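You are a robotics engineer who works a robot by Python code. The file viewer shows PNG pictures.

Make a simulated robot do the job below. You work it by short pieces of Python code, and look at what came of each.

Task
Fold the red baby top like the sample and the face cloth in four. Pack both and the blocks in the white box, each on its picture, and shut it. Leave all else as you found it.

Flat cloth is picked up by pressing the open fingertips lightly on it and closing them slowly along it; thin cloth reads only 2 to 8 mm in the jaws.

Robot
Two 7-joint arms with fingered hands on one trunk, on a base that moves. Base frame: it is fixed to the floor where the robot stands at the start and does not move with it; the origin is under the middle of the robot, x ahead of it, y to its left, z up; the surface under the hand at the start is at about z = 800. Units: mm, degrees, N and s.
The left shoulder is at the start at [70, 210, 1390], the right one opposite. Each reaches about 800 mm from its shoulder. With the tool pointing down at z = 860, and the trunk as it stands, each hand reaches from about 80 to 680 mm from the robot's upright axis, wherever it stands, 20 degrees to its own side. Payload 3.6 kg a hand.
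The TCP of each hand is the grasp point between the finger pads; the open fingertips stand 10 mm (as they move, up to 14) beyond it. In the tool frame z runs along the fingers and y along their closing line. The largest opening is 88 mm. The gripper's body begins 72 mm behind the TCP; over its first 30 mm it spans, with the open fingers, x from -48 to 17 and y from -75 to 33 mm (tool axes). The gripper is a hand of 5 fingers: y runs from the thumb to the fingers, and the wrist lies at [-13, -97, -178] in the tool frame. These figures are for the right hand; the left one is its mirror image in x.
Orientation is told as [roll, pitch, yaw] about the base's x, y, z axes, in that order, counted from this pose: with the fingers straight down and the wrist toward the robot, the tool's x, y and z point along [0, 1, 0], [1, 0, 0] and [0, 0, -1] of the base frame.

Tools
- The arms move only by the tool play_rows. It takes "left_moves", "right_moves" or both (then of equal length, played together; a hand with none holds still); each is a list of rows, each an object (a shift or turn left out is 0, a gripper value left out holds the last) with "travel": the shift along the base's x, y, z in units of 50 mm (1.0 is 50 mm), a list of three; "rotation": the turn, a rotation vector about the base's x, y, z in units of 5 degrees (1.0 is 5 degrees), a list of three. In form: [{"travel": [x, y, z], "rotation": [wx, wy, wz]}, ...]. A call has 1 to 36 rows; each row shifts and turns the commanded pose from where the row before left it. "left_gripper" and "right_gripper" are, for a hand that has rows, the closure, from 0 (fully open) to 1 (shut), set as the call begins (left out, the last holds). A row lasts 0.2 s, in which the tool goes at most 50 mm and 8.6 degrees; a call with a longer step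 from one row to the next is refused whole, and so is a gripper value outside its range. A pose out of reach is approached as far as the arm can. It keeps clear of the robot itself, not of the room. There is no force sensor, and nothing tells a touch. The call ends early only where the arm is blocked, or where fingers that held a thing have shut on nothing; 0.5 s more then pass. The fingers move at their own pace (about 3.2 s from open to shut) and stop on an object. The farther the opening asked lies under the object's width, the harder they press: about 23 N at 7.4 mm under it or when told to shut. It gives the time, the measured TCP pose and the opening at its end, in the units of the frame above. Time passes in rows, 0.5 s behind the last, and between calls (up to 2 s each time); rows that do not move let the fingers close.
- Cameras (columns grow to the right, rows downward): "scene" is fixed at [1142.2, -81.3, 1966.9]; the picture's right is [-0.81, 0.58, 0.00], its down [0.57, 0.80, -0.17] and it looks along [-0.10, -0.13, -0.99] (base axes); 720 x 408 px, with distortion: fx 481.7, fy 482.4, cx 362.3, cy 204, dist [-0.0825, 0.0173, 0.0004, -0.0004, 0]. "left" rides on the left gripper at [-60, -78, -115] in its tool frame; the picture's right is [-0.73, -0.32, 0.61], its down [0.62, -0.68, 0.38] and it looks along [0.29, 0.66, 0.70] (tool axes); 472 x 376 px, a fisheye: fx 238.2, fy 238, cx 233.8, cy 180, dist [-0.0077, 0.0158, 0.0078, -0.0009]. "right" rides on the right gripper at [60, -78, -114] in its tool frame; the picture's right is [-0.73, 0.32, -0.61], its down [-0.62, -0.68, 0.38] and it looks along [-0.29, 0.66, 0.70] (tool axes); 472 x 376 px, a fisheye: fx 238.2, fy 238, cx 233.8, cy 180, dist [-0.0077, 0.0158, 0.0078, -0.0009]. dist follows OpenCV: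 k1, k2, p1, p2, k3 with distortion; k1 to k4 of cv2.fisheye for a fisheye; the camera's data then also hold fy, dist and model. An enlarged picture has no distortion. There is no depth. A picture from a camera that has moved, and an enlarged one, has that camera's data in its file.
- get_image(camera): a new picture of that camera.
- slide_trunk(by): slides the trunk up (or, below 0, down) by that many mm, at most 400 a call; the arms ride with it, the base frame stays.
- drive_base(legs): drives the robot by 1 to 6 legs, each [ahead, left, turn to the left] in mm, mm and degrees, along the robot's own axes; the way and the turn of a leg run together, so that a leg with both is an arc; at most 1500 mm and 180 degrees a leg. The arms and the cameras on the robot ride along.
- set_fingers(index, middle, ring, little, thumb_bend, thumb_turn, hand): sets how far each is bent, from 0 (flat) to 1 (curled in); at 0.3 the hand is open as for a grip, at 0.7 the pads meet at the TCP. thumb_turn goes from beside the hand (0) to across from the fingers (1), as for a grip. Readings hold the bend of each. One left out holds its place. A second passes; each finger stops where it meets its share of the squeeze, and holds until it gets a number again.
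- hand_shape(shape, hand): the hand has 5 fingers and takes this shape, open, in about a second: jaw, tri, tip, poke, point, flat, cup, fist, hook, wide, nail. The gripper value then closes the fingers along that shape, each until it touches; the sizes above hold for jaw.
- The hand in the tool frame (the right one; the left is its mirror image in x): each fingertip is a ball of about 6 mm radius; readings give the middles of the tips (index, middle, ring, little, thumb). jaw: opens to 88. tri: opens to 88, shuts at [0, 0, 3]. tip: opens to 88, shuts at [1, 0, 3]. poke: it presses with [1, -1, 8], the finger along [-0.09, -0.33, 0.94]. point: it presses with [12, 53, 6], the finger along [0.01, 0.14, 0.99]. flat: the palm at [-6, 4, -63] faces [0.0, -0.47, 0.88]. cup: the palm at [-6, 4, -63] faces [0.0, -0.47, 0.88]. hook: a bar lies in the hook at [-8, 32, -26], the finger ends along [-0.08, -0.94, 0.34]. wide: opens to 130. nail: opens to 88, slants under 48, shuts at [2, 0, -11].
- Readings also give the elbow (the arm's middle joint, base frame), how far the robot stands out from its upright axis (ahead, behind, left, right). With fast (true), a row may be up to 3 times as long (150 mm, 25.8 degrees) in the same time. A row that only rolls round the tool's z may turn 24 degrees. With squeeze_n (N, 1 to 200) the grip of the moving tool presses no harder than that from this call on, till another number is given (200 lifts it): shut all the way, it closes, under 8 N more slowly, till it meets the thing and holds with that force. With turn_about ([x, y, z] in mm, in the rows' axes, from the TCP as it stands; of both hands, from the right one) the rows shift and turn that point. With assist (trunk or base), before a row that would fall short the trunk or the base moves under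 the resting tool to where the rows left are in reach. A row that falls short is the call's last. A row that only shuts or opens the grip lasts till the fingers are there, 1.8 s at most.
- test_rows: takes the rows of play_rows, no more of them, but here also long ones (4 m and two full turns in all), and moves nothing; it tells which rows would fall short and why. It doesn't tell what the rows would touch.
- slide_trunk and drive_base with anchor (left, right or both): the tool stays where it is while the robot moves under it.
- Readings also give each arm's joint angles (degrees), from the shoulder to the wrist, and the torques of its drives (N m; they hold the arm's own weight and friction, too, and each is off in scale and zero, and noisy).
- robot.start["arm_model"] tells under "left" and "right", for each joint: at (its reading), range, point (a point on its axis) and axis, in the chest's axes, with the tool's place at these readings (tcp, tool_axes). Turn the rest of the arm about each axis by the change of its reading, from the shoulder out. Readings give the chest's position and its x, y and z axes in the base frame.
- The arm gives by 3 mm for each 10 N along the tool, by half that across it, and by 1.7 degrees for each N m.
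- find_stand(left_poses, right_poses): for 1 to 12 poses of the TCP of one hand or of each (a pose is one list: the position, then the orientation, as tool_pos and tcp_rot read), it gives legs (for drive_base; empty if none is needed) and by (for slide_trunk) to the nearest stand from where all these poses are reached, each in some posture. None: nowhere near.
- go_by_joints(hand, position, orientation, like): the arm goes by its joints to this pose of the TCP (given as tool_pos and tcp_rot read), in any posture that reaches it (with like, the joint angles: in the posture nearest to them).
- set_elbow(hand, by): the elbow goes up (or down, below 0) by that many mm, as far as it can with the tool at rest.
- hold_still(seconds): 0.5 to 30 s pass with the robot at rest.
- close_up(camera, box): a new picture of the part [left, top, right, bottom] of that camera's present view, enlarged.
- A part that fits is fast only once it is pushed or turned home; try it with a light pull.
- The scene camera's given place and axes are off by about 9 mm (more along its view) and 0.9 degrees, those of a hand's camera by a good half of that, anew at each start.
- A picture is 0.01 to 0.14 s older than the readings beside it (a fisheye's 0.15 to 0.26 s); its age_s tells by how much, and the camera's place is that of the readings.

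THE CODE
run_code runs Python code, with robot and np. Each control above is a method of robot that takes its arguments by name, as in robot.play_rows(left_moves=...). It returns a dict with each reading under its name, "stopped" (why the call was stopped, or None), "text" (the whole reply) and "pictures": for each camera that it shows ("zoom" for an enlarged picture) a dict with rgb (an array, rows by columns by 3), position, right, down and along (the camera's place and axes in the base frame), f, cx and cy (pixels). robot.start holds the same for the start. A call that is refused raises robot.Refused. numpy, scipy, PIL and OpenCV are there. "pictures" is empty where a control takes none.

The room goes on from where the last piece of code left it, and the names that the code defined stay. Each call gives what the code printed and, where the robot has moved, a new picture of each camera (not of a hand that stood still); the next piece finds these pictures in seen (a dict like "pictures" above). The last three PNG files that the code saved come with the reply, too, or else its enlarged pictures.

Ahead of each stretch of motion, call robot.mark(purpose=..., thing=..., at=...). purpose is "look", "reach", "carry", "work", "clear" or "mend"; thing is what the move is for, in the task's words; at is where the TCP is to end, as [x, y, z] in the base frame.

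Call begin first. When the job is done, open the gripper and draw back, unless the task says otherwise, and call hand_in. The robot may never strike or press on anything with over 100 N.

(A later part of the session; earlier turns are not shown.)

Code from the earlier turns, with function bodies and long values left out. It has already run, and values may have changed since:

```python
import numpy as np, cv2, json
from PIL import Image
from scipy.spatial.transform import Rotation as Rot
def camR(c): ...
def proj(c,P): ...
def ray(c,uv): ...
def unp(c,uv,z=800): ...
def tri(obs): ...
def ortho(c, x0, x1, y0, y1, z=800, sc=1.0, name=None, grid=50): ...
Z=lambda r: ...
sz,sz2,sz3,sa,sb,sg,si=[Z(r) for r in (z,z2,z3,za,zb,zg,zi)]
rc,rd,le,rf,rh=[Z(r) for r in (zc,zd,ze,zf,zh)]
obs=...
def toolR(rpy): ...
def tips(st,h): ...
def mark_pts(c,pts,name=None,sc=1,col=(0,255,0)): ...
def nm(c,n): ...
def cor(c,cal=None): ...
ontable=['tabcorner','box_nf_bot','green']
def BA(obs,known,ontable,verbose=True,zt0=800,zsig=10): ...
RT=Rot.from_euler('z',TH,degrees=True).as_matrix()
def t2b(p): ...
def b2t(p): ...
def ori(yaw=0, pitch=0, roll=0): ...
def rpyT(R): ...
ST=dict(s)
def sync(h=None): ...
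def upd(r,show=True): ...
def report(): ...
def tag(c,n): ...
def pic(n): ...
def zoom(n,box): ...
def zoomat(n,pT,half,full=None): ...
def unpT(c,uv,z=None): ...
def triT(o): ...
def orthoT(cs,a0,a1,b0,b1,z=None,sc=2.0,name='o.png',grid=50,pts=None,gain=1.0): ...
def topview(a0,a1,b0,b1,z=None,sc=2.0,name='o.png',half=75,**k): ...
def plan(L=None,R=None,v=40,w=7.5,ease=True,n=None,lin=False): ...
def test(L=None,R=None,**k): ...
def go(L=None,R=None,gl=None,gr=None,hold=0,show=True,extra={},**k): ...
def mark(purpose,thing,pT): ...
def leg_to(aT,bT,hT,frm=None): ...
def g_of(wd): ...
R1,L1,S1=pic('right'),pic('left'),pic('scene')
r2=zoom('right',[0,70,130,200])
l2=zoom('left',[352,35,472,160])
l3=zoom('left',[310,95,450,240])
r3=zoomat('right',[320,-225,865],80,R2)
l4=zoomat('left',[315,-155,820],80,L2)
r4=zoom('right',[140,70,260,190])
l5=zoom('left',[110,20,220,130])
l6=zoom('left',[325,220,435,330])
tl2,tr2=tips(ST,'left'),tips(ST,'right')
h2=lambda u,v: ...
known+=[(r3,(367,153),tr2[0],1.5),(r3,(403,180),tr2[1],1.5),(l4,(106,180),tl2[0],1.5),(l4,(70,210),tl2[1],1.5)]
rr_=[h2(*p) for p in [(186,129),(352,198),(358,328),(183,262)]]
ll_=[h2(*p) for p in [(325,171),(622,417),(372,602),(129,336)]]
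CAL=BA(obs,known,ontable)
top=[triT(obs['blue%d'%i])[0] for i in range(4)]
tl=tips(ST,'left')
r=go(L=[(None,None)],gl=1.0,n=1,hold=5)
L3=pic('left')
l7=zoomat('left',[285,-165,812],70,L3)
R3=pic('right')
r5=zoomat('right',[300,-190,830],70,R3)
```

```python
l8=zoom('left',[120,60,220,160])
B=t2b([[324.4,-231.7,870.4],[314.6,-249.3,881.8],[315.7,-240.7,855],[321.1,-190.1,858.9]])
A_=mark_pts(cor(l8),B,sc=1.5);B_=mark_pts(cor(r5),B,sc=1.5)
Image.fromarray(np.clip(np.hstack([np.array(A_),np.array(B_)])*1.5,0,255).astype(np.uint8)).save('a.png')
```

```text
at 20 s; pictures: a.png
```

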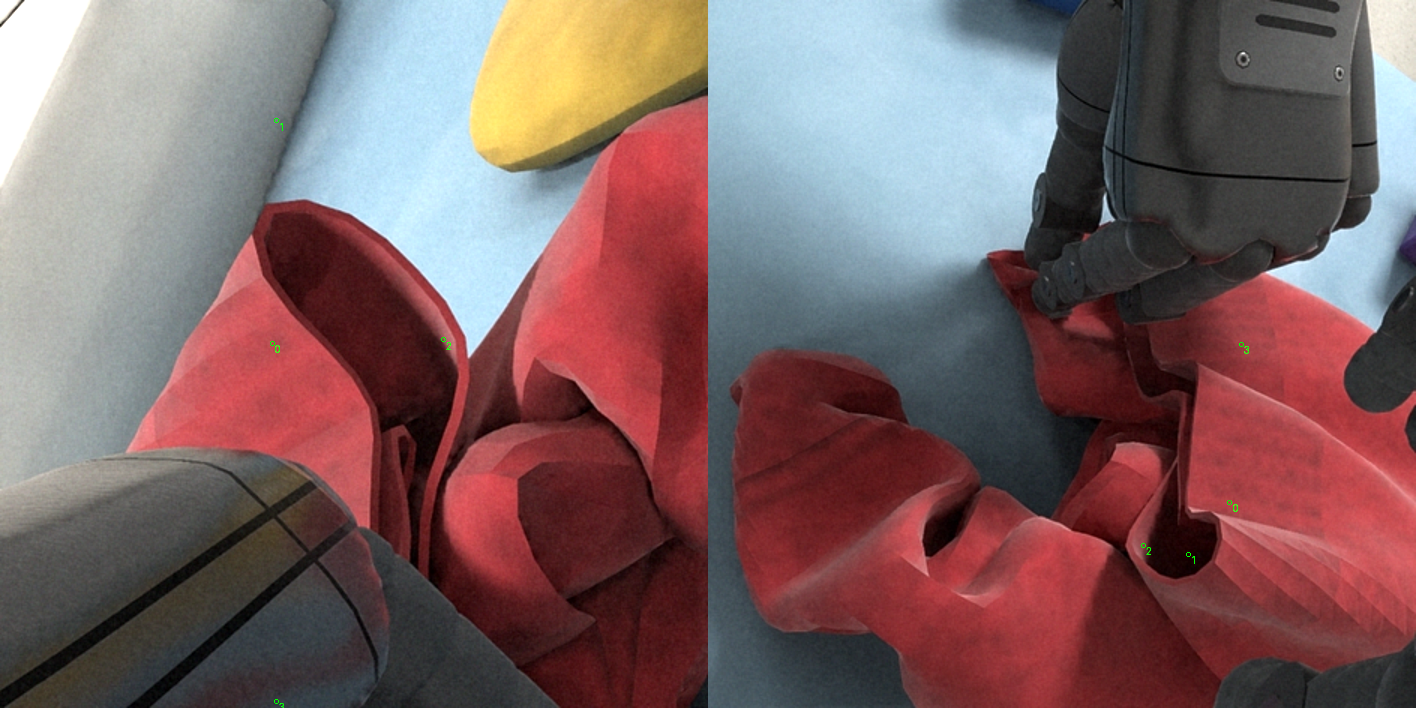

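```python
Lw=[([280,-165,850],ori(-57)),([255,-180,960],ori(-57,-15)),([225,-185,1100],ori(-57,-35))]
Rw=[([310,-285,945],ori(74,-5)),([260,-330,950],ori(66,-20)),([220,-330,950],ori(60,-35))]
test(Lw,Rw,v=25)
mark('work','red baby top',Lw[-1][0])
r=go(Lw,Rw,v=25)
```

```text
13 rows: every row is in reach
left fingertips at the last pose, as now bent (base frame): [[625.0, -15.0, 1101.0], [617.0, 22.0, 1140.0], [628.0, 33.0, 1144.0], [636.0, 40.0, 1146.0], [622.0, -6.0, 1096.0]]
right fingertips at the last pose, as now bent (base frame): [[607.0, -128.0, 964.0], [618.0, -137.0, 964.0], [628.0, -147.0, 967.0], [635.0, -159.0, 977.0], [582.0, -167.0, 933.0]]
left T [ 224.1 -185.1 1101.2] rpy [ -0.3 -35.1 -57. ] err [-0.9 -0.1  1.2] w 0.0 elb [ -69.  179. 1141.] q [17, 34, -40, 117, 53, -33, -15]
right T [ 218.6 -330.7  950.8] rpy [  0.2 -35.2  59.6] err [-1.4 -0.7  0.8] w 43.6 elb [-150. -506. 1102.] q [-3, 21, -5, 88, 94, -55, -86]
t 23.7 base T [-233. -185.] 0.3 chest z 1389.5
at 24 s; pictures: scene, right, left
```

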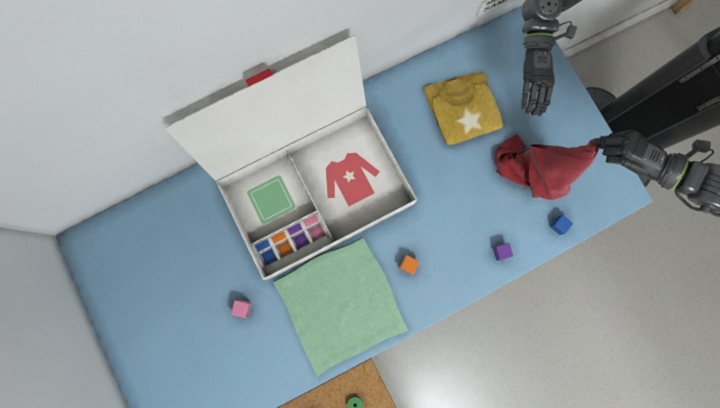

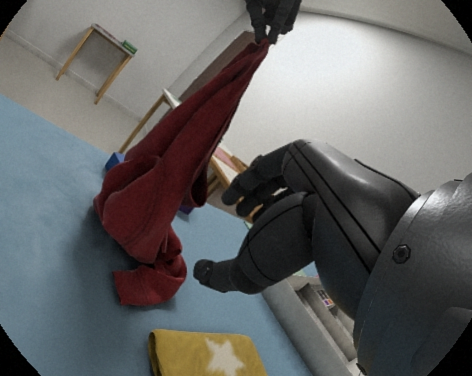

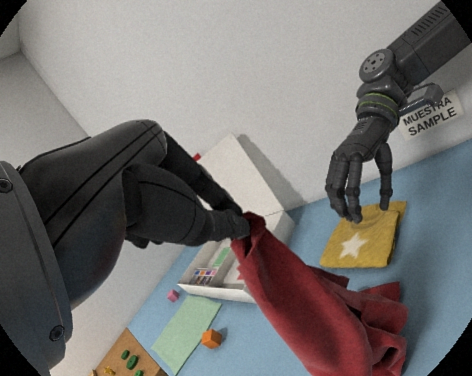

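```python
def upright(n,pT,fov=60,size=800,name=None,gain=1.5,tiles=True,up=(0,0,1)):
    f0=pic(n);c0=cor(f0);C=c0['position'];al=t2b(pT)-C;al/=np.linalg.norm(al)
    upv=np.array(up,float)@RT.T
    rt=np.cross(al,upv);rt/=np.linalg.norm(rt);dn=np.cross(al,rt);f=size/2/np.tan(np.radians(fov/2))
    U,V=np.meshgrid(np.arange(size)-size/2,np.arange(size)-size/2)
    P=C+(al*f+U[...,None]*rt+V[...,None]*dn)
    cs=[f0]
    if tiles:
        uv=proj(c0,P[::20,::20]).reshape(-1,2);H,W=f0['rgb'].shape[:2]
        lo=np.clip(uv.min(0),0,[W,H]);hi=np.clip(uv.max(0),0,[W,H]);T=170 if n!='scene' else 120
        nx,ny=np.ceil((hi-lo)/T).astype(int)
        for i in range(nx):
            for j in range(ny):
                a=lo+(hi-lo)*[i/nx,j/ny];b=lo+(hi-lo)*[(i+1)/nx,(j+1)/ny]
                try: cs.append(zoom(n,[max(0,a[0]-3),max(0,a[1]-3),min(W,b[0]+3),min(H,b[1]+3)]))
                except robot.Refused as e: pass
    im=np.zeros((size,size,3),np.uint8)
    for c in cs:
        cc=cor(c);uv=proj(cc,P).astype(np.float32);H,W=c['rgb'].shape[:2]
        m=(uv[...,0]>=0)&(uv[...,0]<=W-1)&(uv[...,1]>=0)&(uv[...,1]<=H-1)&(((P-C)@np.array(cc['along']))>0)
        im[m]=cv2.remap(c['rgb'],uv[...,0],uv[...,1],cv2.INTER_CUBIC,borderMode=cv2.BORDER_REPLICATE)[m]
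    g=(255*(im/255.)**(1/gain)).astype(np.uint8)
    if name:Image.fromarray(g).save(name)
    return {'name':'virt','position':C,'right':rt,'down':dn,'along':al,'f':f,'cx':size/2,'cy':size/2,'rgb':g}
CAL['virt']=np.zeros(6)
vr=upright('right',[240,-185,930],85,900,'a.png');vl=upright('left',[240,-200,930],60,800,'b.png');vs=upright('scene',[240,-195,900],14,800,'c.png',gain=1.3,up=(0,1,0))
```

```text
at 24 s; pictures: a.png, b.png, c.png
```

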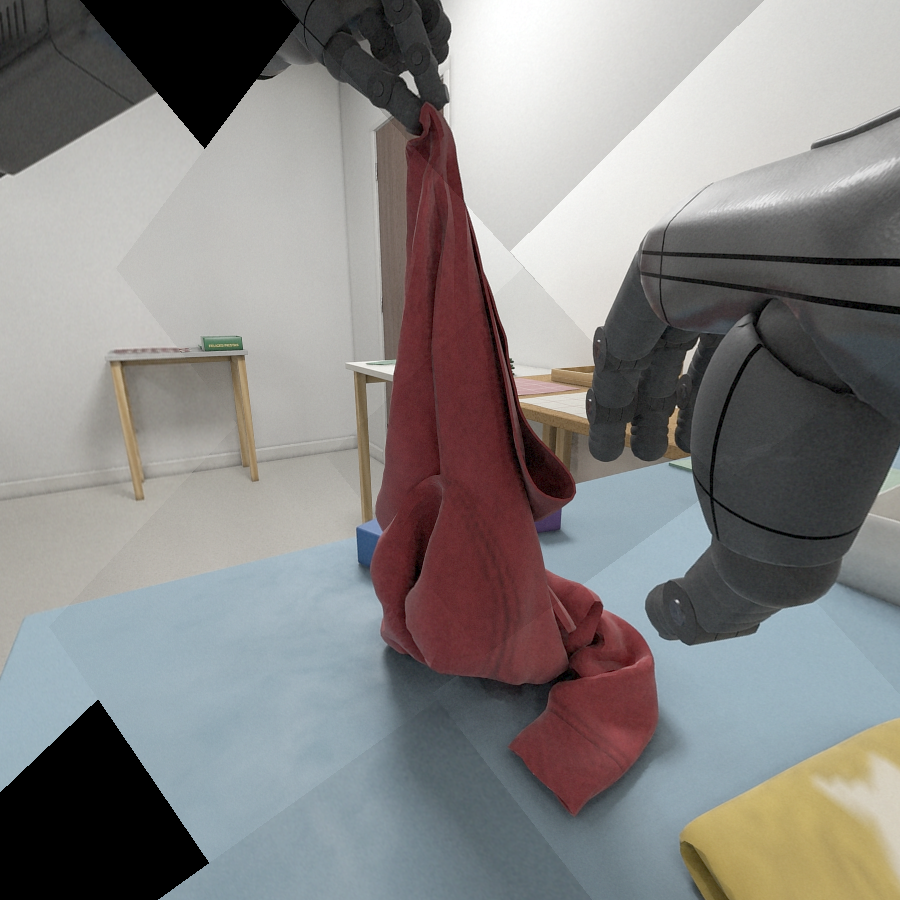

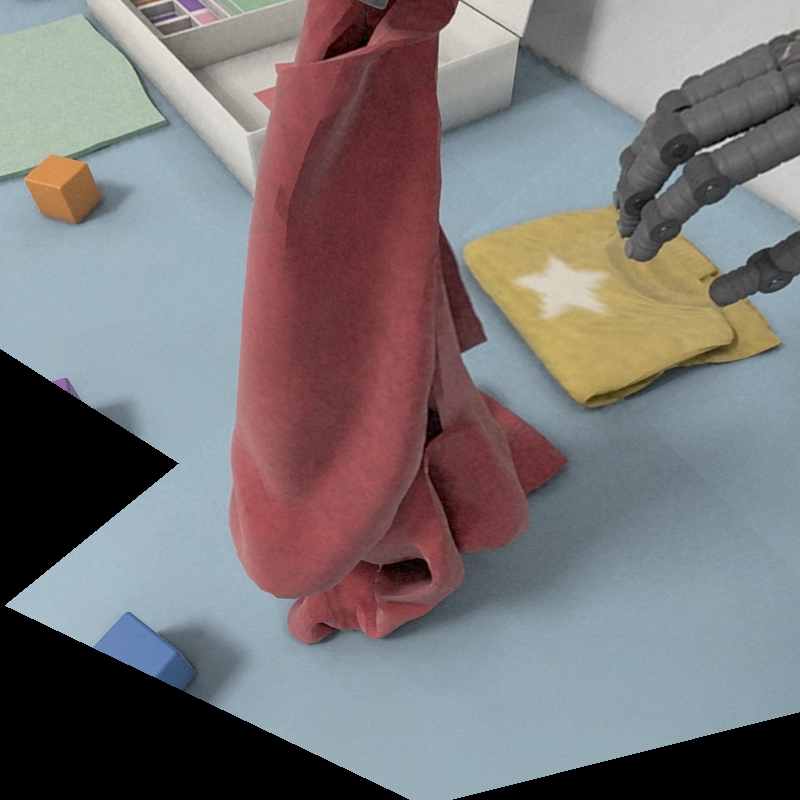

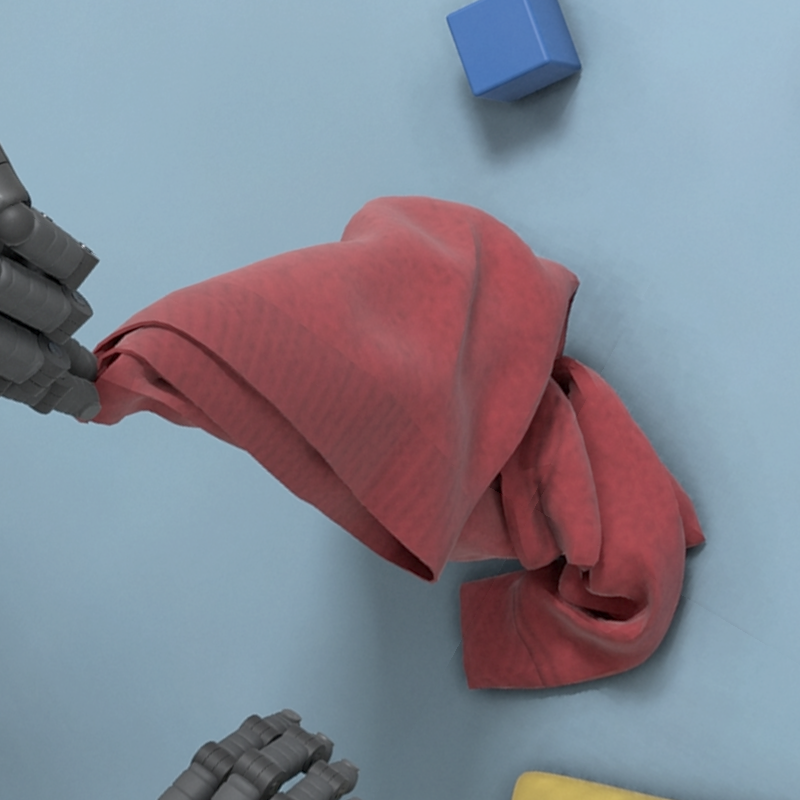

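```python
Cc,e=triT([(vr,(575,492)),(vs,(435,579)),(vl,(484,341))]);print(Cc,e,np.linalg.norm(Cc-b2t(ST['left_tool_pos'])))
print(triT([(vr,(511,747)),(vs,(461,582))]),triT([(vr,(576,813)),(vs,(468,688)),(vl,(567,460))]))
vr2=upright('right',Cc,35,800,'a.png',gain=1.8);vs2=upright('scene',Cc+[0,20,0],7,800,'c.png',gain=1.2,up=(0,1,0))
vr3=upright('right',[225,-185,1080],25,700,'b.png',gain=1.8)
```

```text
[ 260.9 -257.6  918.8] [6.4, 1.5, 6.9] 199.6908785561739
(array([ 222.3, -268.8,  805.1]), [1.4, 1.4]) (array([ 225.9, -308.8,  805.6]), [1.0, 1.3, 1.2])
at 24 s; pictures: a.png, c.png, b.png
```

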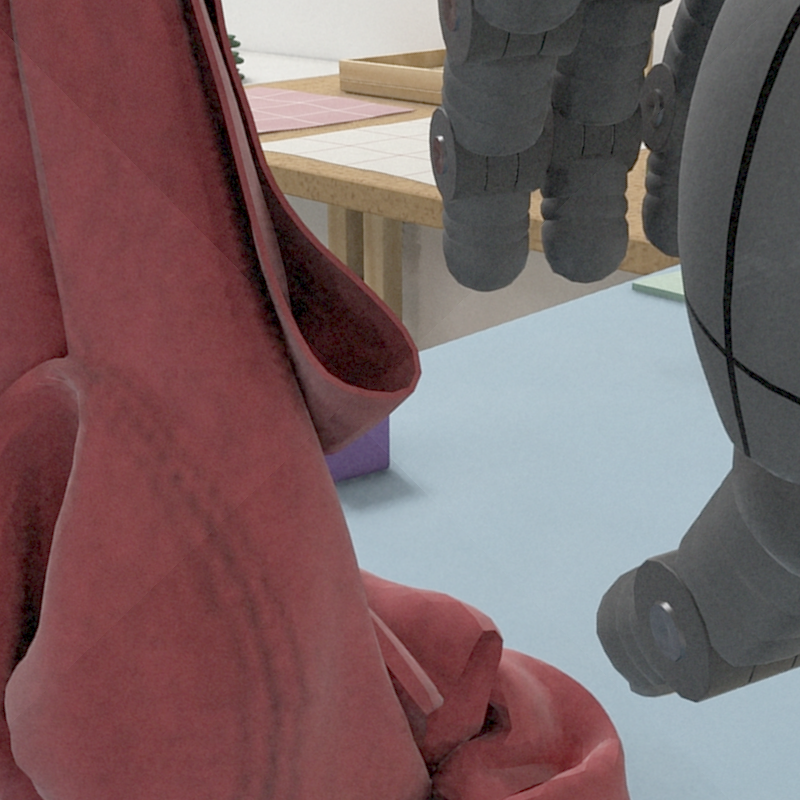

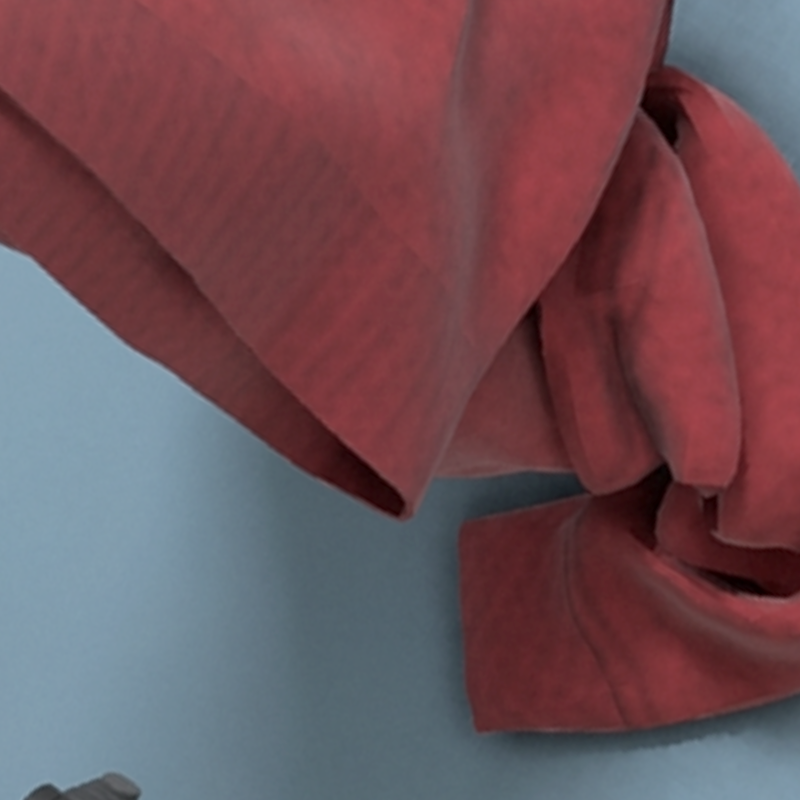

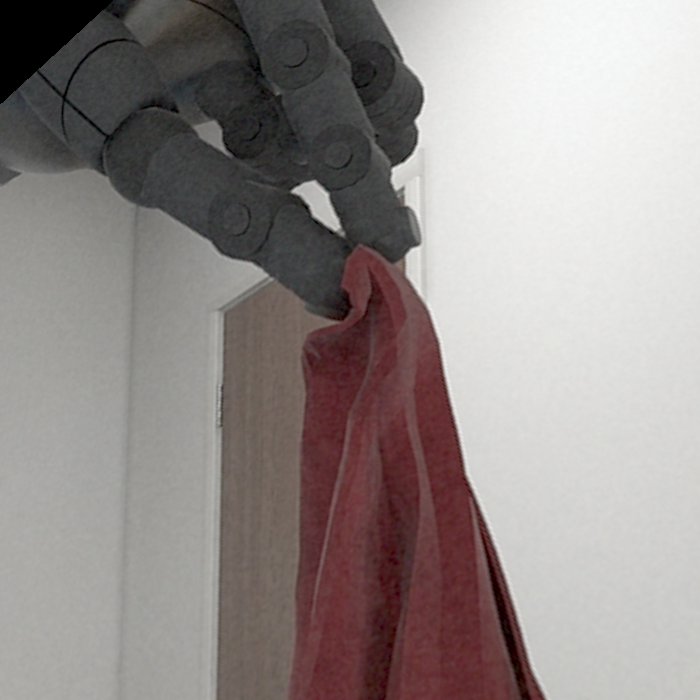

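```python
def dens(pts,n=20):
    pts=np.array(pts,float);return np.concatenate([np.linspace(a,b,n,endpoint=False) for a,b in zip(pts[:-1],pts[1:])]+[pts[-1:]])
def curve_match(c1,p1,c2,cur):
    cur=dens(cur)
    for p in p1:
        rs=[triT([(c1,p),(c2,q)]) for q in cur];i=int(np.argmin([r[1][0] for r in rs]));print(p,cur[i].round(),rs[i])
print('far');curve_match(vr2,[(420,372),(400,320),(350,270),(290,210),(255,130)],vs2,[(405,518),(402,497),(350,450),(250,340),(130,215),(0,90)])
print('near');curve_match(vr2,[(410,390),(375,393),(335,375),(300,330),(270,260)],vs2,[(405,518),(380,512),(290,465),(180,378),(40,265)])
print('fold');curve_match(vr2,[(370,428),(330,453)],vs2,[(412,515),(440,460),(490,365),(540,295),(640,110)])
print('col');curve_match(vr2,[(300,370),(330,470),(360,570)],vs2,[(440,474),(520,470),(580,470)])
print(triT([(vr2,(400,392)),(vl,(484,341))]),triT([(vs2,(405,518)),(vl,(484,341))]))
```

```text
far
(420, 372) [405. 518.] (array([ 264.7, -258.4,  923.9]), [0.6, 0.6])
(400, 320) [394. 490.] (array([ 266.1, -252.4,  932.4]), [0.0, 0.0])
(350, 270) [345. 444.] (array([ 261. , -244.1,  941.7]), [0.0, 0.0])
(290, 210) [290. 384.] (array([ 255.7, -233.2,  952.4]), [0.0, 0.0])
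(255, 130) [250. 340.] (array([ 254.9, -225. ,  966.6]), [0.2, 0.2])
near
(410, 390) [405. 518.] (array([ 262.8, -258.3,  920.5]), [0.1, 0.1])
(375, 393) [366. 505.] (array([ 255.6, -256.1,  921.3]), [0.1, 0.1])
(335, 375) [326. 484.] (array([ 249.5, -252.2,  925.4]), [0.2, 0.2])
(300, 330) [284. 461.] (array([ 245.5, -247.6,  934. ]), [0.3, 0.3])
(270, 260) [240. 426.] (array([ 243.5, -241.2,  946.5]), [0.3, 0.3])
fold
(370, 428) [455. 432.] (array([ 266.3, -243.6,  907.4]), [0.0, 0.0])
(330, 453) [530. 309.] (array([ 274.3, -222.4,  892.7]), [0.0, 0.0])
col
(300, 370) [440. 474.] (array([ 260.7, -243.7,  918.8]), [10.0, 10.0])
(330, 470) [440. 474.] (array([ 257.1, -248.4,  901.2]), [4.7, 4.7])
(360, 570) [448. 474.] (array([ 254. , -253. ,  883.1]), [0.1, 0.1])
(array([ 257.6, -256.8,  918.2]), [4.0, 4.0]) (array([ 258.1, -258.9,  910.5]), [0.2, 0.2])
at 24 s; pictures: none, as the robot has not moved
```

```python
mark('reach','red baby top',[261,-246,923])
r=robot.hand_shape(shape='tip',hand='right');upd(r,False)
oC=ori(0,-18,60)
Rw=[([246,-305,948],ori(15,-24,45)),([256,-274,938],oC)]
test(R=Rw)
r=go(R=Rw,gr=g_of(32),v=20,w=7,hold=1)
vr=upright('right',[260,-250,925],50,700,'a.png',gain=1.8);vs=upright('scene',[260,-250,925],7,700,'c.png',gain=1.2,up=(0,1,0))
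tgt=t2b([261,-246,923])+np.array(ST['right_fingertips'])[[0,4]]@oC.T
mark_pts(vr,np.r_[tgt,t2b([[261,-246,923],[262.8,-258.3,920.5]])],'a.png');mark_pts(vs,np.r_[tgt,t2b([[261,-246,923],[262.8,-258.3,920.5]])],'c.png')
```

```text
10 rows: every row is in reach
right fingertips at the last pose, as now bent (base frame): [[686.0, -105.0, 953.0], [627.0, -134.0, 949.0], [625.0, -148.0, 941.0], [625.0, -155.0, 933.0], [593.0, -92.0, 922.0]]
left T [ 224.3 -184.6 1100.7] rpy [ -0.3 -35.1 -57. ] err [-0.7  0.4  0.7] w 0.0 elb [ -69.  179. 1141.] q [17, 34, -40, 117, 53, -33, -15]
right T [ 254.6 -273.7  939.1] rpy [ 59.9 -18.1   0. ] err [-1.4  0.3  1.1] w 32.2 elb [-137. -456. 1088.] q [0, 12, -8, 77, 104, -38, -44]
t 28.0 base T [-233. -185.] 0.3 chest z 1389.4
at 28 s; pictures: scene, right, a.png, c.png
```

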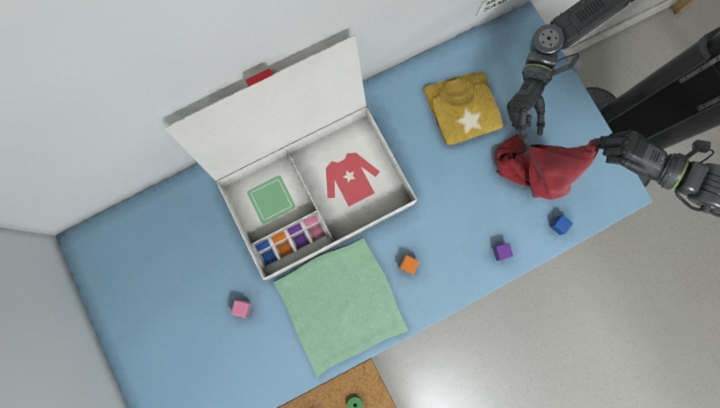

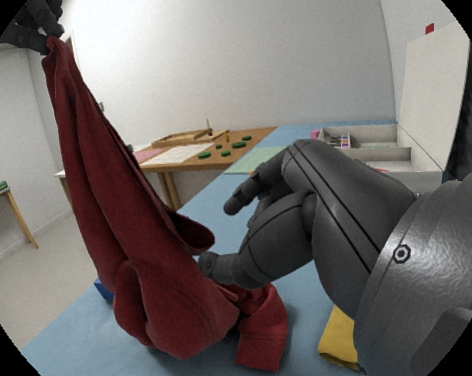

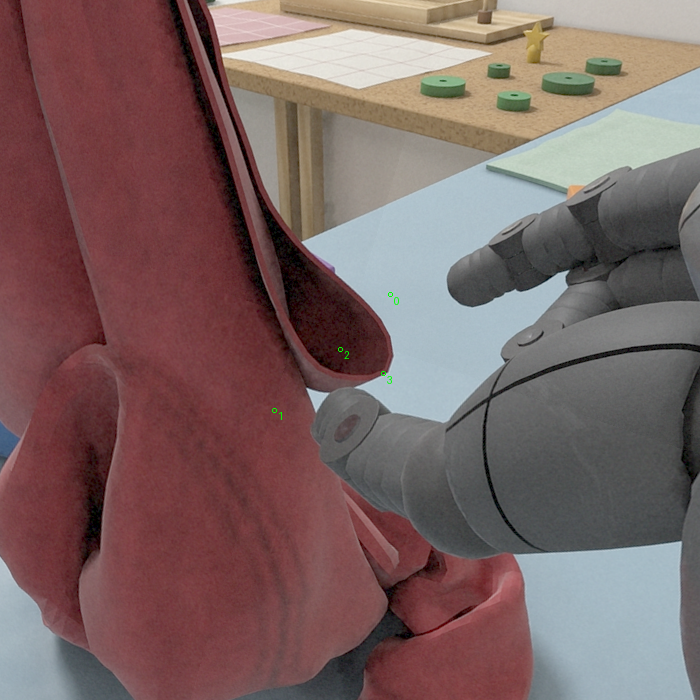

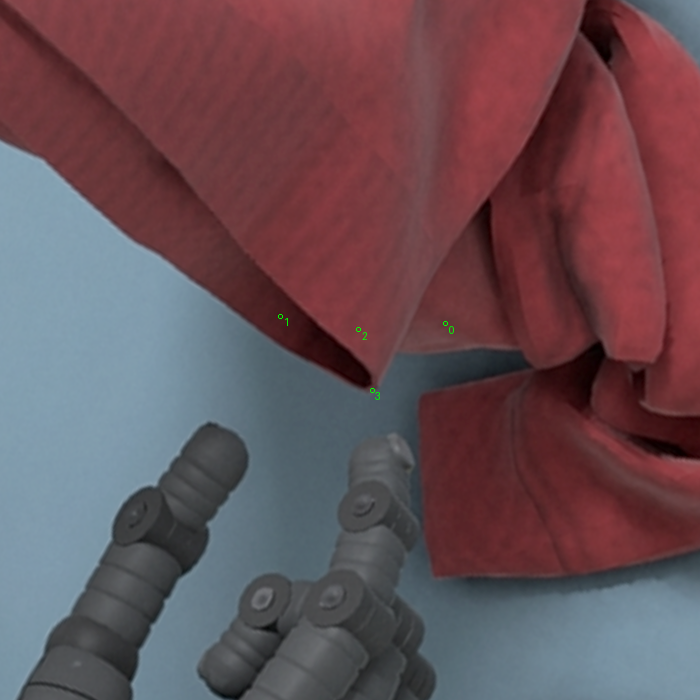

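```python
r=go(R=[([262.5,-245.5,924],None)],v=12,show=False)
r=go(R=[(None,None)],gr=1.0,n=1,hold=2)
vr=upright('right',[260,-250,925],45,700,'a.png',gain=1.8);vs=upright('scene',[260,-250,925],7,700,'c.png',gain=1.2,up=(0,1,0))
```

```text
left T [ 224.4 -184.5 1100.7] rpy [ -0.3 -35.1 -57. ] err [-0.6  0.5  0.7] w 0.0 elb [ -69.  179. 1142.] q [17, 34, -40, 117, 53, -33, -15]
right T [ 261.2 -245.3  924.6] rpy [ 59.9 -18.   -0.1] err [-1.3  0.2  0.6] w 0.0 elb [-122. -443. 1088.] q [2, 10, -12, 71, 107, -35, -49]
t 32.2 base T [-233. -185.] 0.3 chest z 1390.0
at 32 s; pictures: scene, right, a.png, c.png
```

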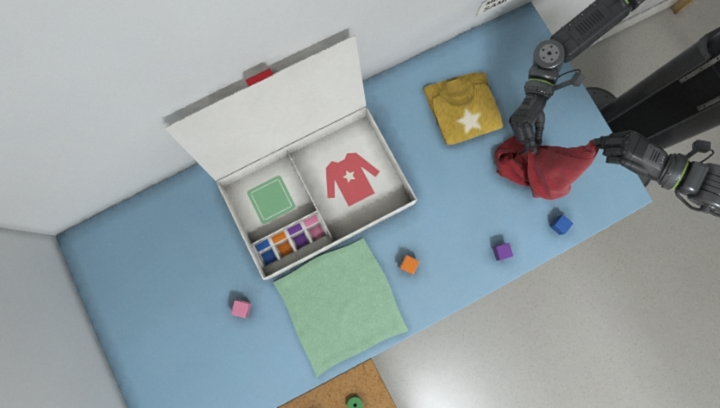

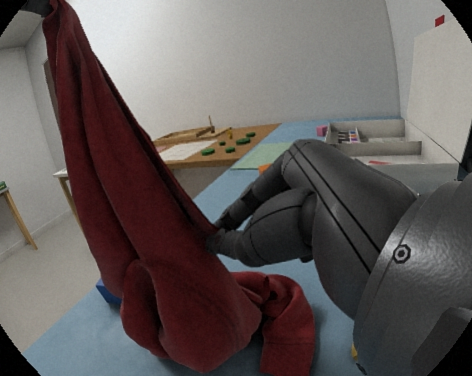

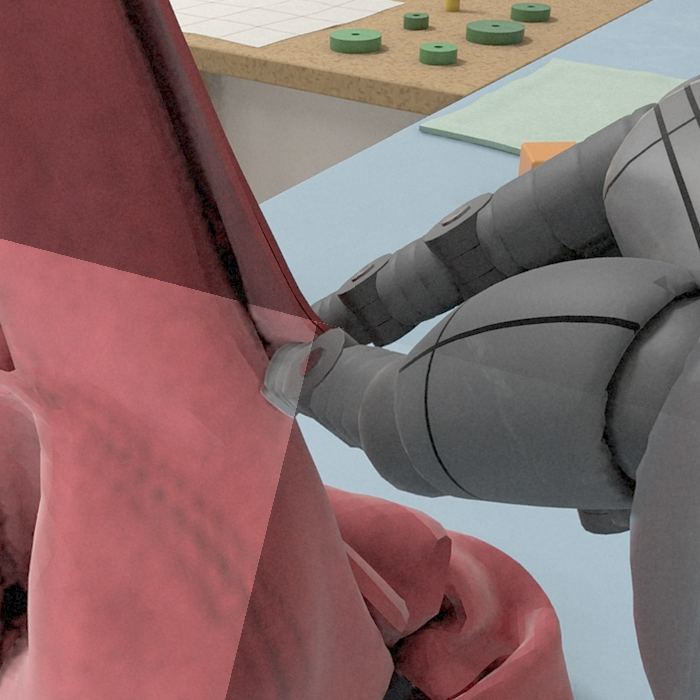

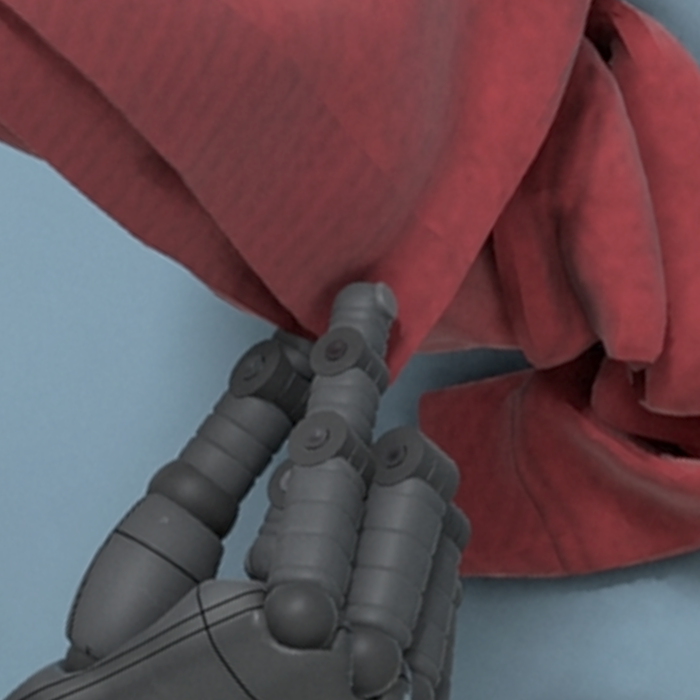

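```python
Lw=[([218,-172,1125],ori(-60,-37)),([200,-148,1190],ori(-66,-42)),([170,-118,1295],ori(-72,-50))]
Rw=[([250,-262,1000],ori(5,-25,52)),([215,-295,1130],ori(12,-38,38)),([170,-320,1295],ori(18,-55,25))]
test(Lw,Rw,v=28)
```

```text
15 rows: right hand would fall short: row 13, 14, 15 (row 13: joint 4 at its end (1 is at the shoulder); short by 8.0 mm and 1.0 degrees; the last pose is in reach with the trunk moved by -250.0 mm; with assist the robot looks for a place from which the rows are in reach)
left fingertips at the last pose, as now bent (base frame): [[579.0, 60.0, 1298.0], [579.0, 106.0, 1326.0], [592.0, 114.0, 1328.0], [602.0, 119.0, 1330.0], [579.0, 68.0, 1290.0]]
right fingertips at the last pose, as now bent (base frame): [[550.0, -129.0, 1296.0], [517.0, -164.0, 1316.0], [519.0, -179.0, 1313.0], [519.0, -189.0, 1313.0], [546.0, -131.0, 1287.0]]
at 32 s; pictures: scene
```

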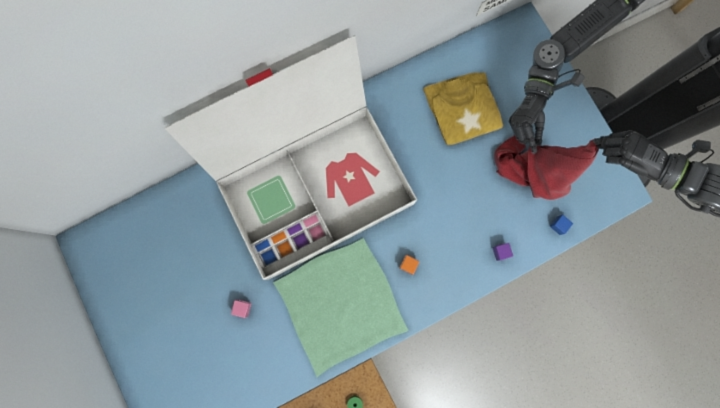

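```python
AM=robot.start['arm_model']
def fk(h,q):
    m=AM[h];R=np.eye(3);t=np.zeros(3);pts=[];axs=[]
    for i in range(7):
        p=np.array(m['point'][i]);a=np.array(m['axis'][i]);a=a/np.linalg.norm(a)
        pts.append(R@p+t);axs.append(R@a)
        Ri=Rot.from_rotvec(a*np.radians(q[i]-m['at'][i])).as_matrix();t=t+R@(p-Ri@p);R=R@Ri
    C=np.array(ST['chest axes']).T;c=np.array(ST['chest position'])
    return C@(R@np.array(m['tcp'])+t)+c,C@R@np.array(m['tool_axes']).T,np.array(pts)@C.T+c,np.array(axs)@C.T
def ik_path(h,traj):
    q=np.array(ST[h+'_joint angles'],float);out=[];rg=np.array(AM[h]['range'])
    for p,R in zip(traj[0][1:],traj[1][1:]):
        for _ in range(12):
            x,Rx,pts,axs=fk(h,q);e=np.r_[t2b(p)-x,200*Rot.from_matrix(R.as_matrix()@Rx.T).as_rotvec()]
            J=np.vstack([np.cross(axs,x-pts).T,200*axs.T]);w=np.array([1,1,1,1,2,2,2.]);Jw=J*w
            q=np.clip(q+np.degrees(w*(Jw.T@np.linalg.solve(Jw@Jw.T+25*np.eye(6),e))),rg[:,0],rg[:,1])
        out.append((q.round(),b2t(pts[3]).round(),b2t(pts[5]).round(),round(np.linalg.norm(e),1)))
    return out
def preview(L=None,R=None,every=4,**k):
    rows,traj=plan(L,R,**k)
    for h in traj:
        o=ik_path(h,traj[h])
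        for i in sorted(set(list(range(every-1,len(o),every))+[len(o)-1])): print(h,i+1,'q',o[i][0],'elb',o[i][1],'wr',o[i][2],o[i][3])
    return test(L,R,**k)
Lw=[([224,-172,1125],ori(-60,-37)),([222,-150,1190],ori(-66,-42)),([220,-123,1285],ori(-72,-48))]
Rw=[([252,-262,1000],ori(5,-25,52)),([236,-297,1130],ori(12,-36,42)),([220,-325,1285],ori(18,-48,32))]
r=preview(Lw,Rw,v=28)
```

```text
left 4 q [ 19.  38. -38. 118.  66. -33. -23.] elb [ -63.  198. 1158.] wr [ 144.   -2. 1213.] 0.0
left 8 q [ 22.  42. -34. 120.  82. -35. -31.] elb [ -54.  218. 1178.] wr [ 154.   26. 1251.] 0.0
left 12 q [ 26.  45. -29. 121.  97. -39. -36.] elb [ -44.  231. 1198.] wr [ 164.   52. 1298.] 0.0
left 15 q [ 29.  46. -26. 121. 104. -42. -38.] elb [ -35.  237. 1210.] wr [ 171.   68. 1332.] 0.0
right 4 q [ -3.  18. -13.  96.  88. -32. -29.] elb [-151. -487. 1096.] wr [ 133. -424. 1063.] 0.0
right 8 q [ -6.  26.  -7. 116.  77. -35. -15.] elb [-161. -526. 1111.] wr [ 117. -451. 1160.] 0.0
right 12 q [ -4.  31.   0. 130.  71. -39.  -4.] elb [-151. -553. 1125.] wr [  99. -469. 1252.] 0.0
right 15 q [  1.  33.   5. 136.  69. -43.   3.] elb [-129. -566. 1135.] wr [  89. -478. 1309.] 0.0
15 rows: every row is in reach
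left fingertips at the last pose, as now bent (base frame): [[627.0, 47.0, 1288.0], [628.0, 93.0, 1317.0], [641.0, 101.0, 1320.0], [650.0, 106.0, 1322.0], [627.0, 55.0, 1280.0]]
right fingertips at the last pose, as now bent (base frame): [[598.0, -142.0, 1286.0], [572.0, -181.0, 1308.0], [575.0, -195.0, 1303.0], [576.0, -205.0, 1302.0], [593.0, -144.0, 1277.0]]
at 32 s; pictures: scene
```

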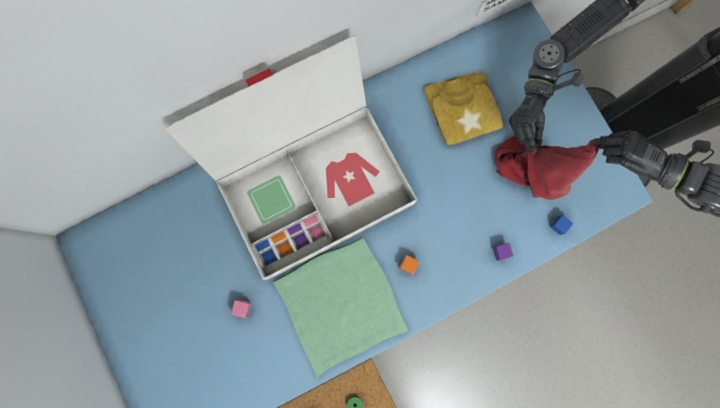

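```python
Lw=[([226,-172,1125],ori(-60,-37)),([228,-150,1190],ori(-66,-42)),([232,-123,1285],ori(-72,-48))]
Rw=[([254,-262,1000],ori(0,-25,45)),([242,-297,1130],ori(0,-38,25)),([232,-325,1285],ori(0,-52,8))]
r=preview(Lw,Rw,v=26)
if 'every row' in r['text']:
    mark('work','red baby top',[232,-224,1285])
    r=go(Lw,Rw,v=26,hold=3)
```

```text
left 4 q [ 19.  37. -39. 117.  65. -33. -23.] elb [ -62.  196. 1157.] wr [ 146.   -4. 1211.] 0.0
left 8 q [ 22.  41. -35. 119.  81. -35. -31.] elb [ -52.  213. 1175.] wr [ 158.   22. 1246.] 0.0
left 12 q [ 26.  44. -30. 119.  95. -39. -37.] elb [ -41.  225. 1193.] wr [ 171.   47. 1288.] 0.0
left 16 q [ 31.  45. -26. 118. 105. -43. -39.] elb [ -27.  231. 1209.] wr [ 183.   68. 1332.] 0.0
right 4 q [ -6.  17. -15. 102.  59. -24.  -7.] elb [-167. -478. 1093.] wr [ 114. -396. 1074.] 0.0
right 8 q [-11.  12.  -9. 125.  24. -35.  11.] elb [-195. -457. 1090.] wr [  78. -387. 1168.] 0.0
right 12 q [ -9.   8.  -8. 140.   6. -47.  15.] elb [-183. -435. 1085.] wr [  51. -375. 1250.] 0.0
right 16 q [ -1.   5. -11. 144.  -6. -59.  12.] elb [-138. -415. 1084.] wr [  55. -360. 1297.] 46.3
16 rows: right hand would fall short: row 14, 15, 16 (row 14: joint 4 at its end (1 is at the shoulder); short by 26.0 mm and 3.0 degrees; the last pose is in reach with the trunk moved by -250.0 mm; with assist the robot looks for a place from which the rows are in reach)
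left fingertips at the last pose, as now bent (base frame): [[639.0, 45.0, 1288.0], [640.0, 91.0, 1317.0], [653.0, 99.0, 1320.0], [662.0, 104.0, 1322.0], [639.0, 53.0, 1280.0]]
right fingertips at the last pose, as now bent (base frame): [[612.0, -145.0, 1285.0], [568.0, -155.0, 1312.0], [561.0, -168.0, 1311.0], [556.0, -177.0, 1313.0], [606.0, -146.0, 1277.0]]
at 32 s; pictures: scene
```

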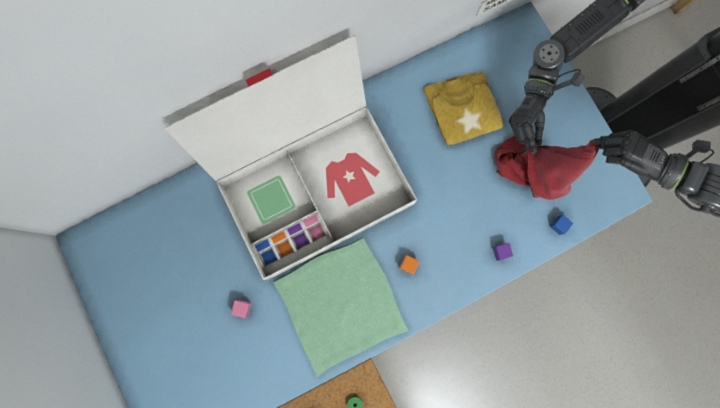

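```python
Lw=[([228,-172,1115],ori(-60,-36)),([236,-150,1160],ori(-66,-39)),([250,-121,1235],ori(-72,-43))]
Rw=[([258,-262,990],ori(3,-24,45)),([252,-295,1105],ori(6,-35,28)),([250,-323,1235],ori(10,-46,12))]
r=preview(Lw,Rw,v=26)
if 'every row' in r['text']:
    mark('work','red baby top',[250,-222,1235])
    r=go(Lw,Rw,v=26,hold=3)
```

```text
left 4 q [ 20.  37. -39. 116.  67. -33. -25.] elb [ -60.  195. 1157.] wr [ 151.   -2. 1206.] 0.0
left 8 q [ 23.  40. -36. 115.  84. -37. -36.] elb [ -48.  210. 1175.] wr [ 171.   25. 1236.] 0.0
left 12 q [ 28.  42. -31. 113.  98. -43. -42.] elb [ -33.  219. 1193.] wr [ 193.   54. 1279.] 0.0
left 14 q [ 31.  42. -29. 112. 103. -46. -44.] elb [ -25.  221. 1200.] wr [ 203.   66. 1299.] 0.0
right 4 q [ -4.  18. -15. 101.  64. -26. -11.] elb [-157. -484. 1095.] wr [ 124. -404. 1076.] 0.0
right 8 q [ -8.  18.  -9. 122.  36. -36.   6.] elb [-174. -486. 1095.] wr [  97. -406. 1171.] 0.0
right 12 q [ -4.  17.  -6. 136.  23. -47.  11.] elb [-156. -483. 1094.] wr [  77. -406. 1254.] 0.0
right 14 q [ -1.  17.  -5. 140.  19. -52.  12.] elb [-138. -482. 1095.] wr [  71. -405. 1284.] 0.0
14 rows: every row is in reach
left fingertips at the last pose, as now bent (base frame): [[657.0, 44.0, 1237.0], [659.0, 87.0, 1271.0], [672.0, 95.0, 1274.0], [681.0, 100.0, 1276.0], [657.0, 53.0, 1231.0]]
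right fingertips at the last pose, as now bent (base frame): [[629.0, -145.0, 1235.0], [592.0, -165.0, 1265.0], [588.0, -180.0, 1264.0], [586.0, -190.0, 1266.0], [623.0, -147.0, 1227.0]]
left T [ 249.3 -120.4 1235.8] rpy [  0.1 -42.9 -71.9] err [-0.7  0.6  0.8] w 0.0 elb [ -25.  231. 1210.] q [32, 45, -32, 113, 104, -43, -44]
right T [ 248.6 -322.9 1236.1] rpy [ 12. -46.  10.] err [-1.4  0.1  1.1] w 0.0 elb [-142. -472. 1092.] q [-2, 14, -4, 141, 20, -53, 9]
t 35.7 base T [-233. -185.] 0.3 chest z 1390.0
at 36 s; pictures: scene, right, left
```

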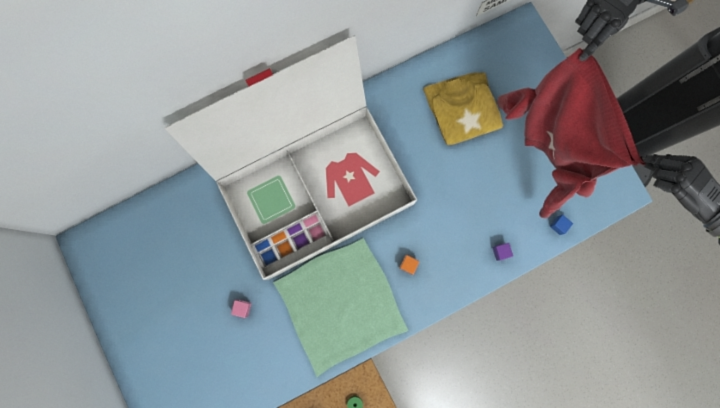

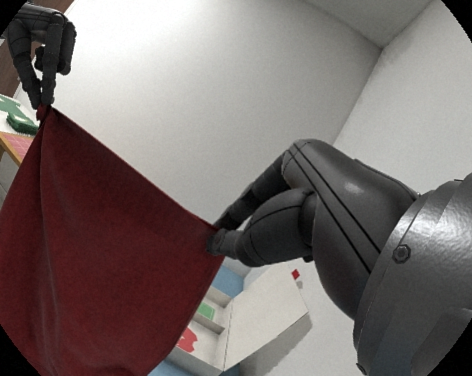

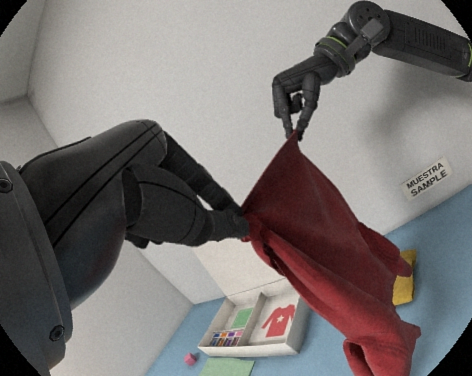

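```python
vs=upright('scene',[250,-222,1020],26,900,'a.png',gain=1.2,up=(0,0,1))
vl=upright('left',[250,-225,1080],75,900,'b.png',gain=1.6)
vr=upright('right',[250,-180,1150],80,900,'c.png',gain=1.8)
```

```text
at 40 s; pictures: a.png, b.png, c.png
```

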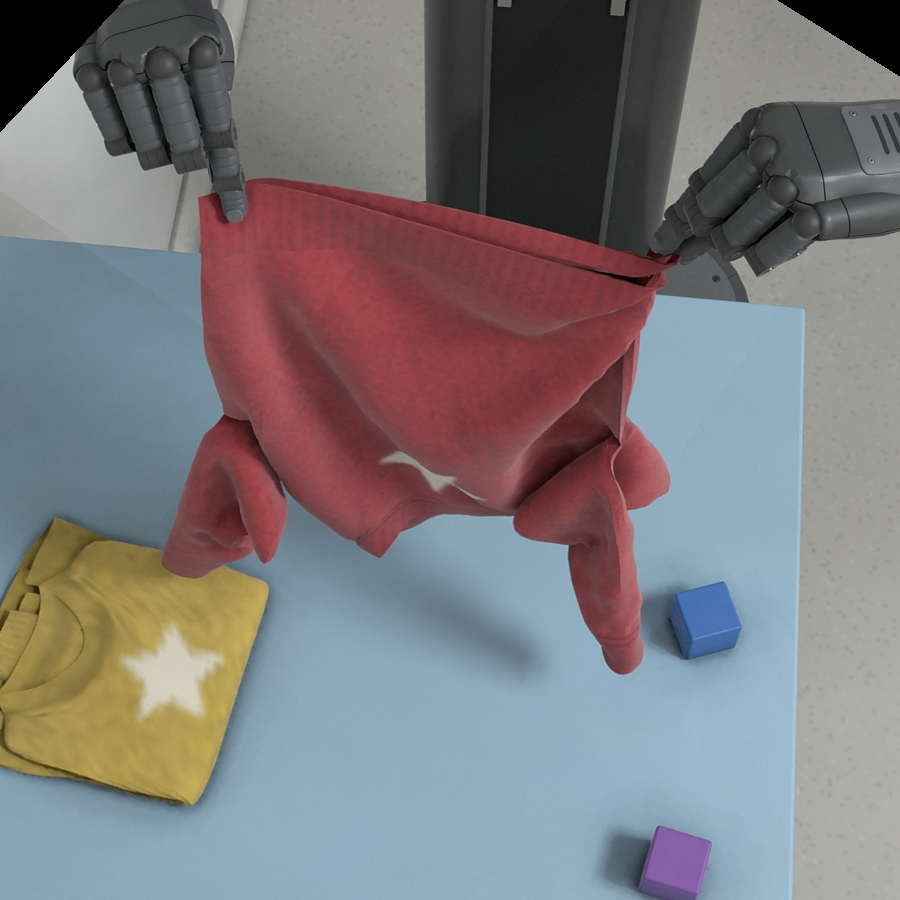

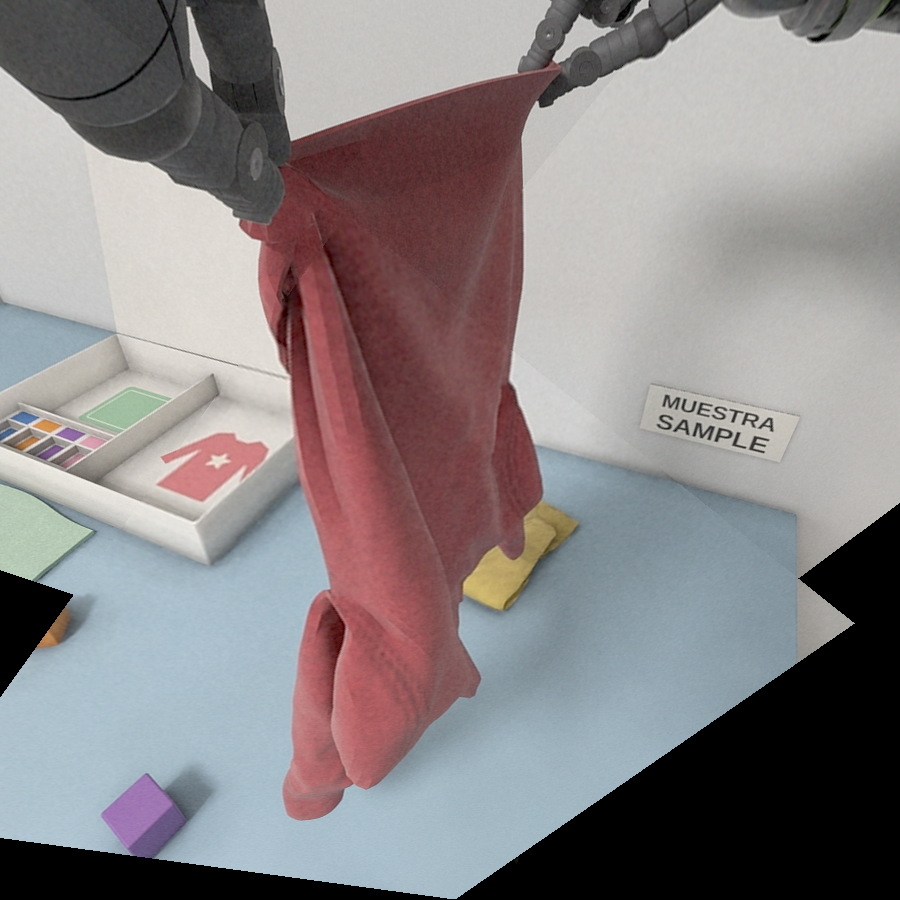

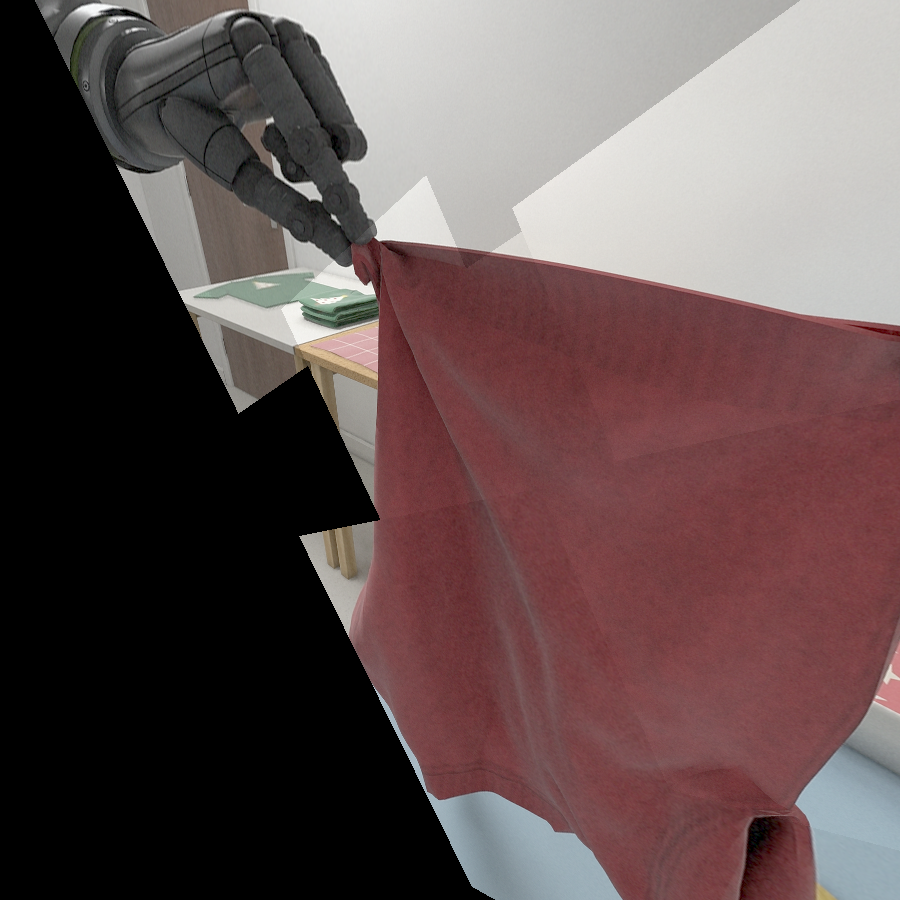

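```python
print('leg',unpT(S1,(677,13),0),unpT(S1,(690,2),0))
print('cuffL',triT([(vs,(622,668)),(vl,(312,812))]),'shL',triT([(vs,(665,492)),(vl,(365,785))]),'armpitL',triT([(vs,(617,441)),(vl,(330,592))]))
print('armpitR',triT([(vs,(225,415)),(vl,(510,383)),(vr,(795,812))]))
print('collar',triT([(vs,(380,557)),(vr,(560,832))]))
zz=zoom('scene',[580,0,720,110])
```

```text
leg [-1122.03166007  -559.4797778      0.        ] [-1.21517661e+03 -5.78596636e+02 -2.27373675e-13]
cuffL (array([ 297.5, -113. ,  846.9]), [1.3, 1.3]) shL (array([ 238.4, -102. ,  971.8]), [1.4, 1.4]) armpitL (array([ 261.6, -133. , 1067.6]), [1.1, 1.1])
armpitR (array([ 259. , -342.3, 1053.2]), [1.3, 1.1, 2.1])
collar (array([ 263.9, -260.5,  902.7]), [2.0, 2.0])
at 40 s; pictures: 152_zoom.png
```

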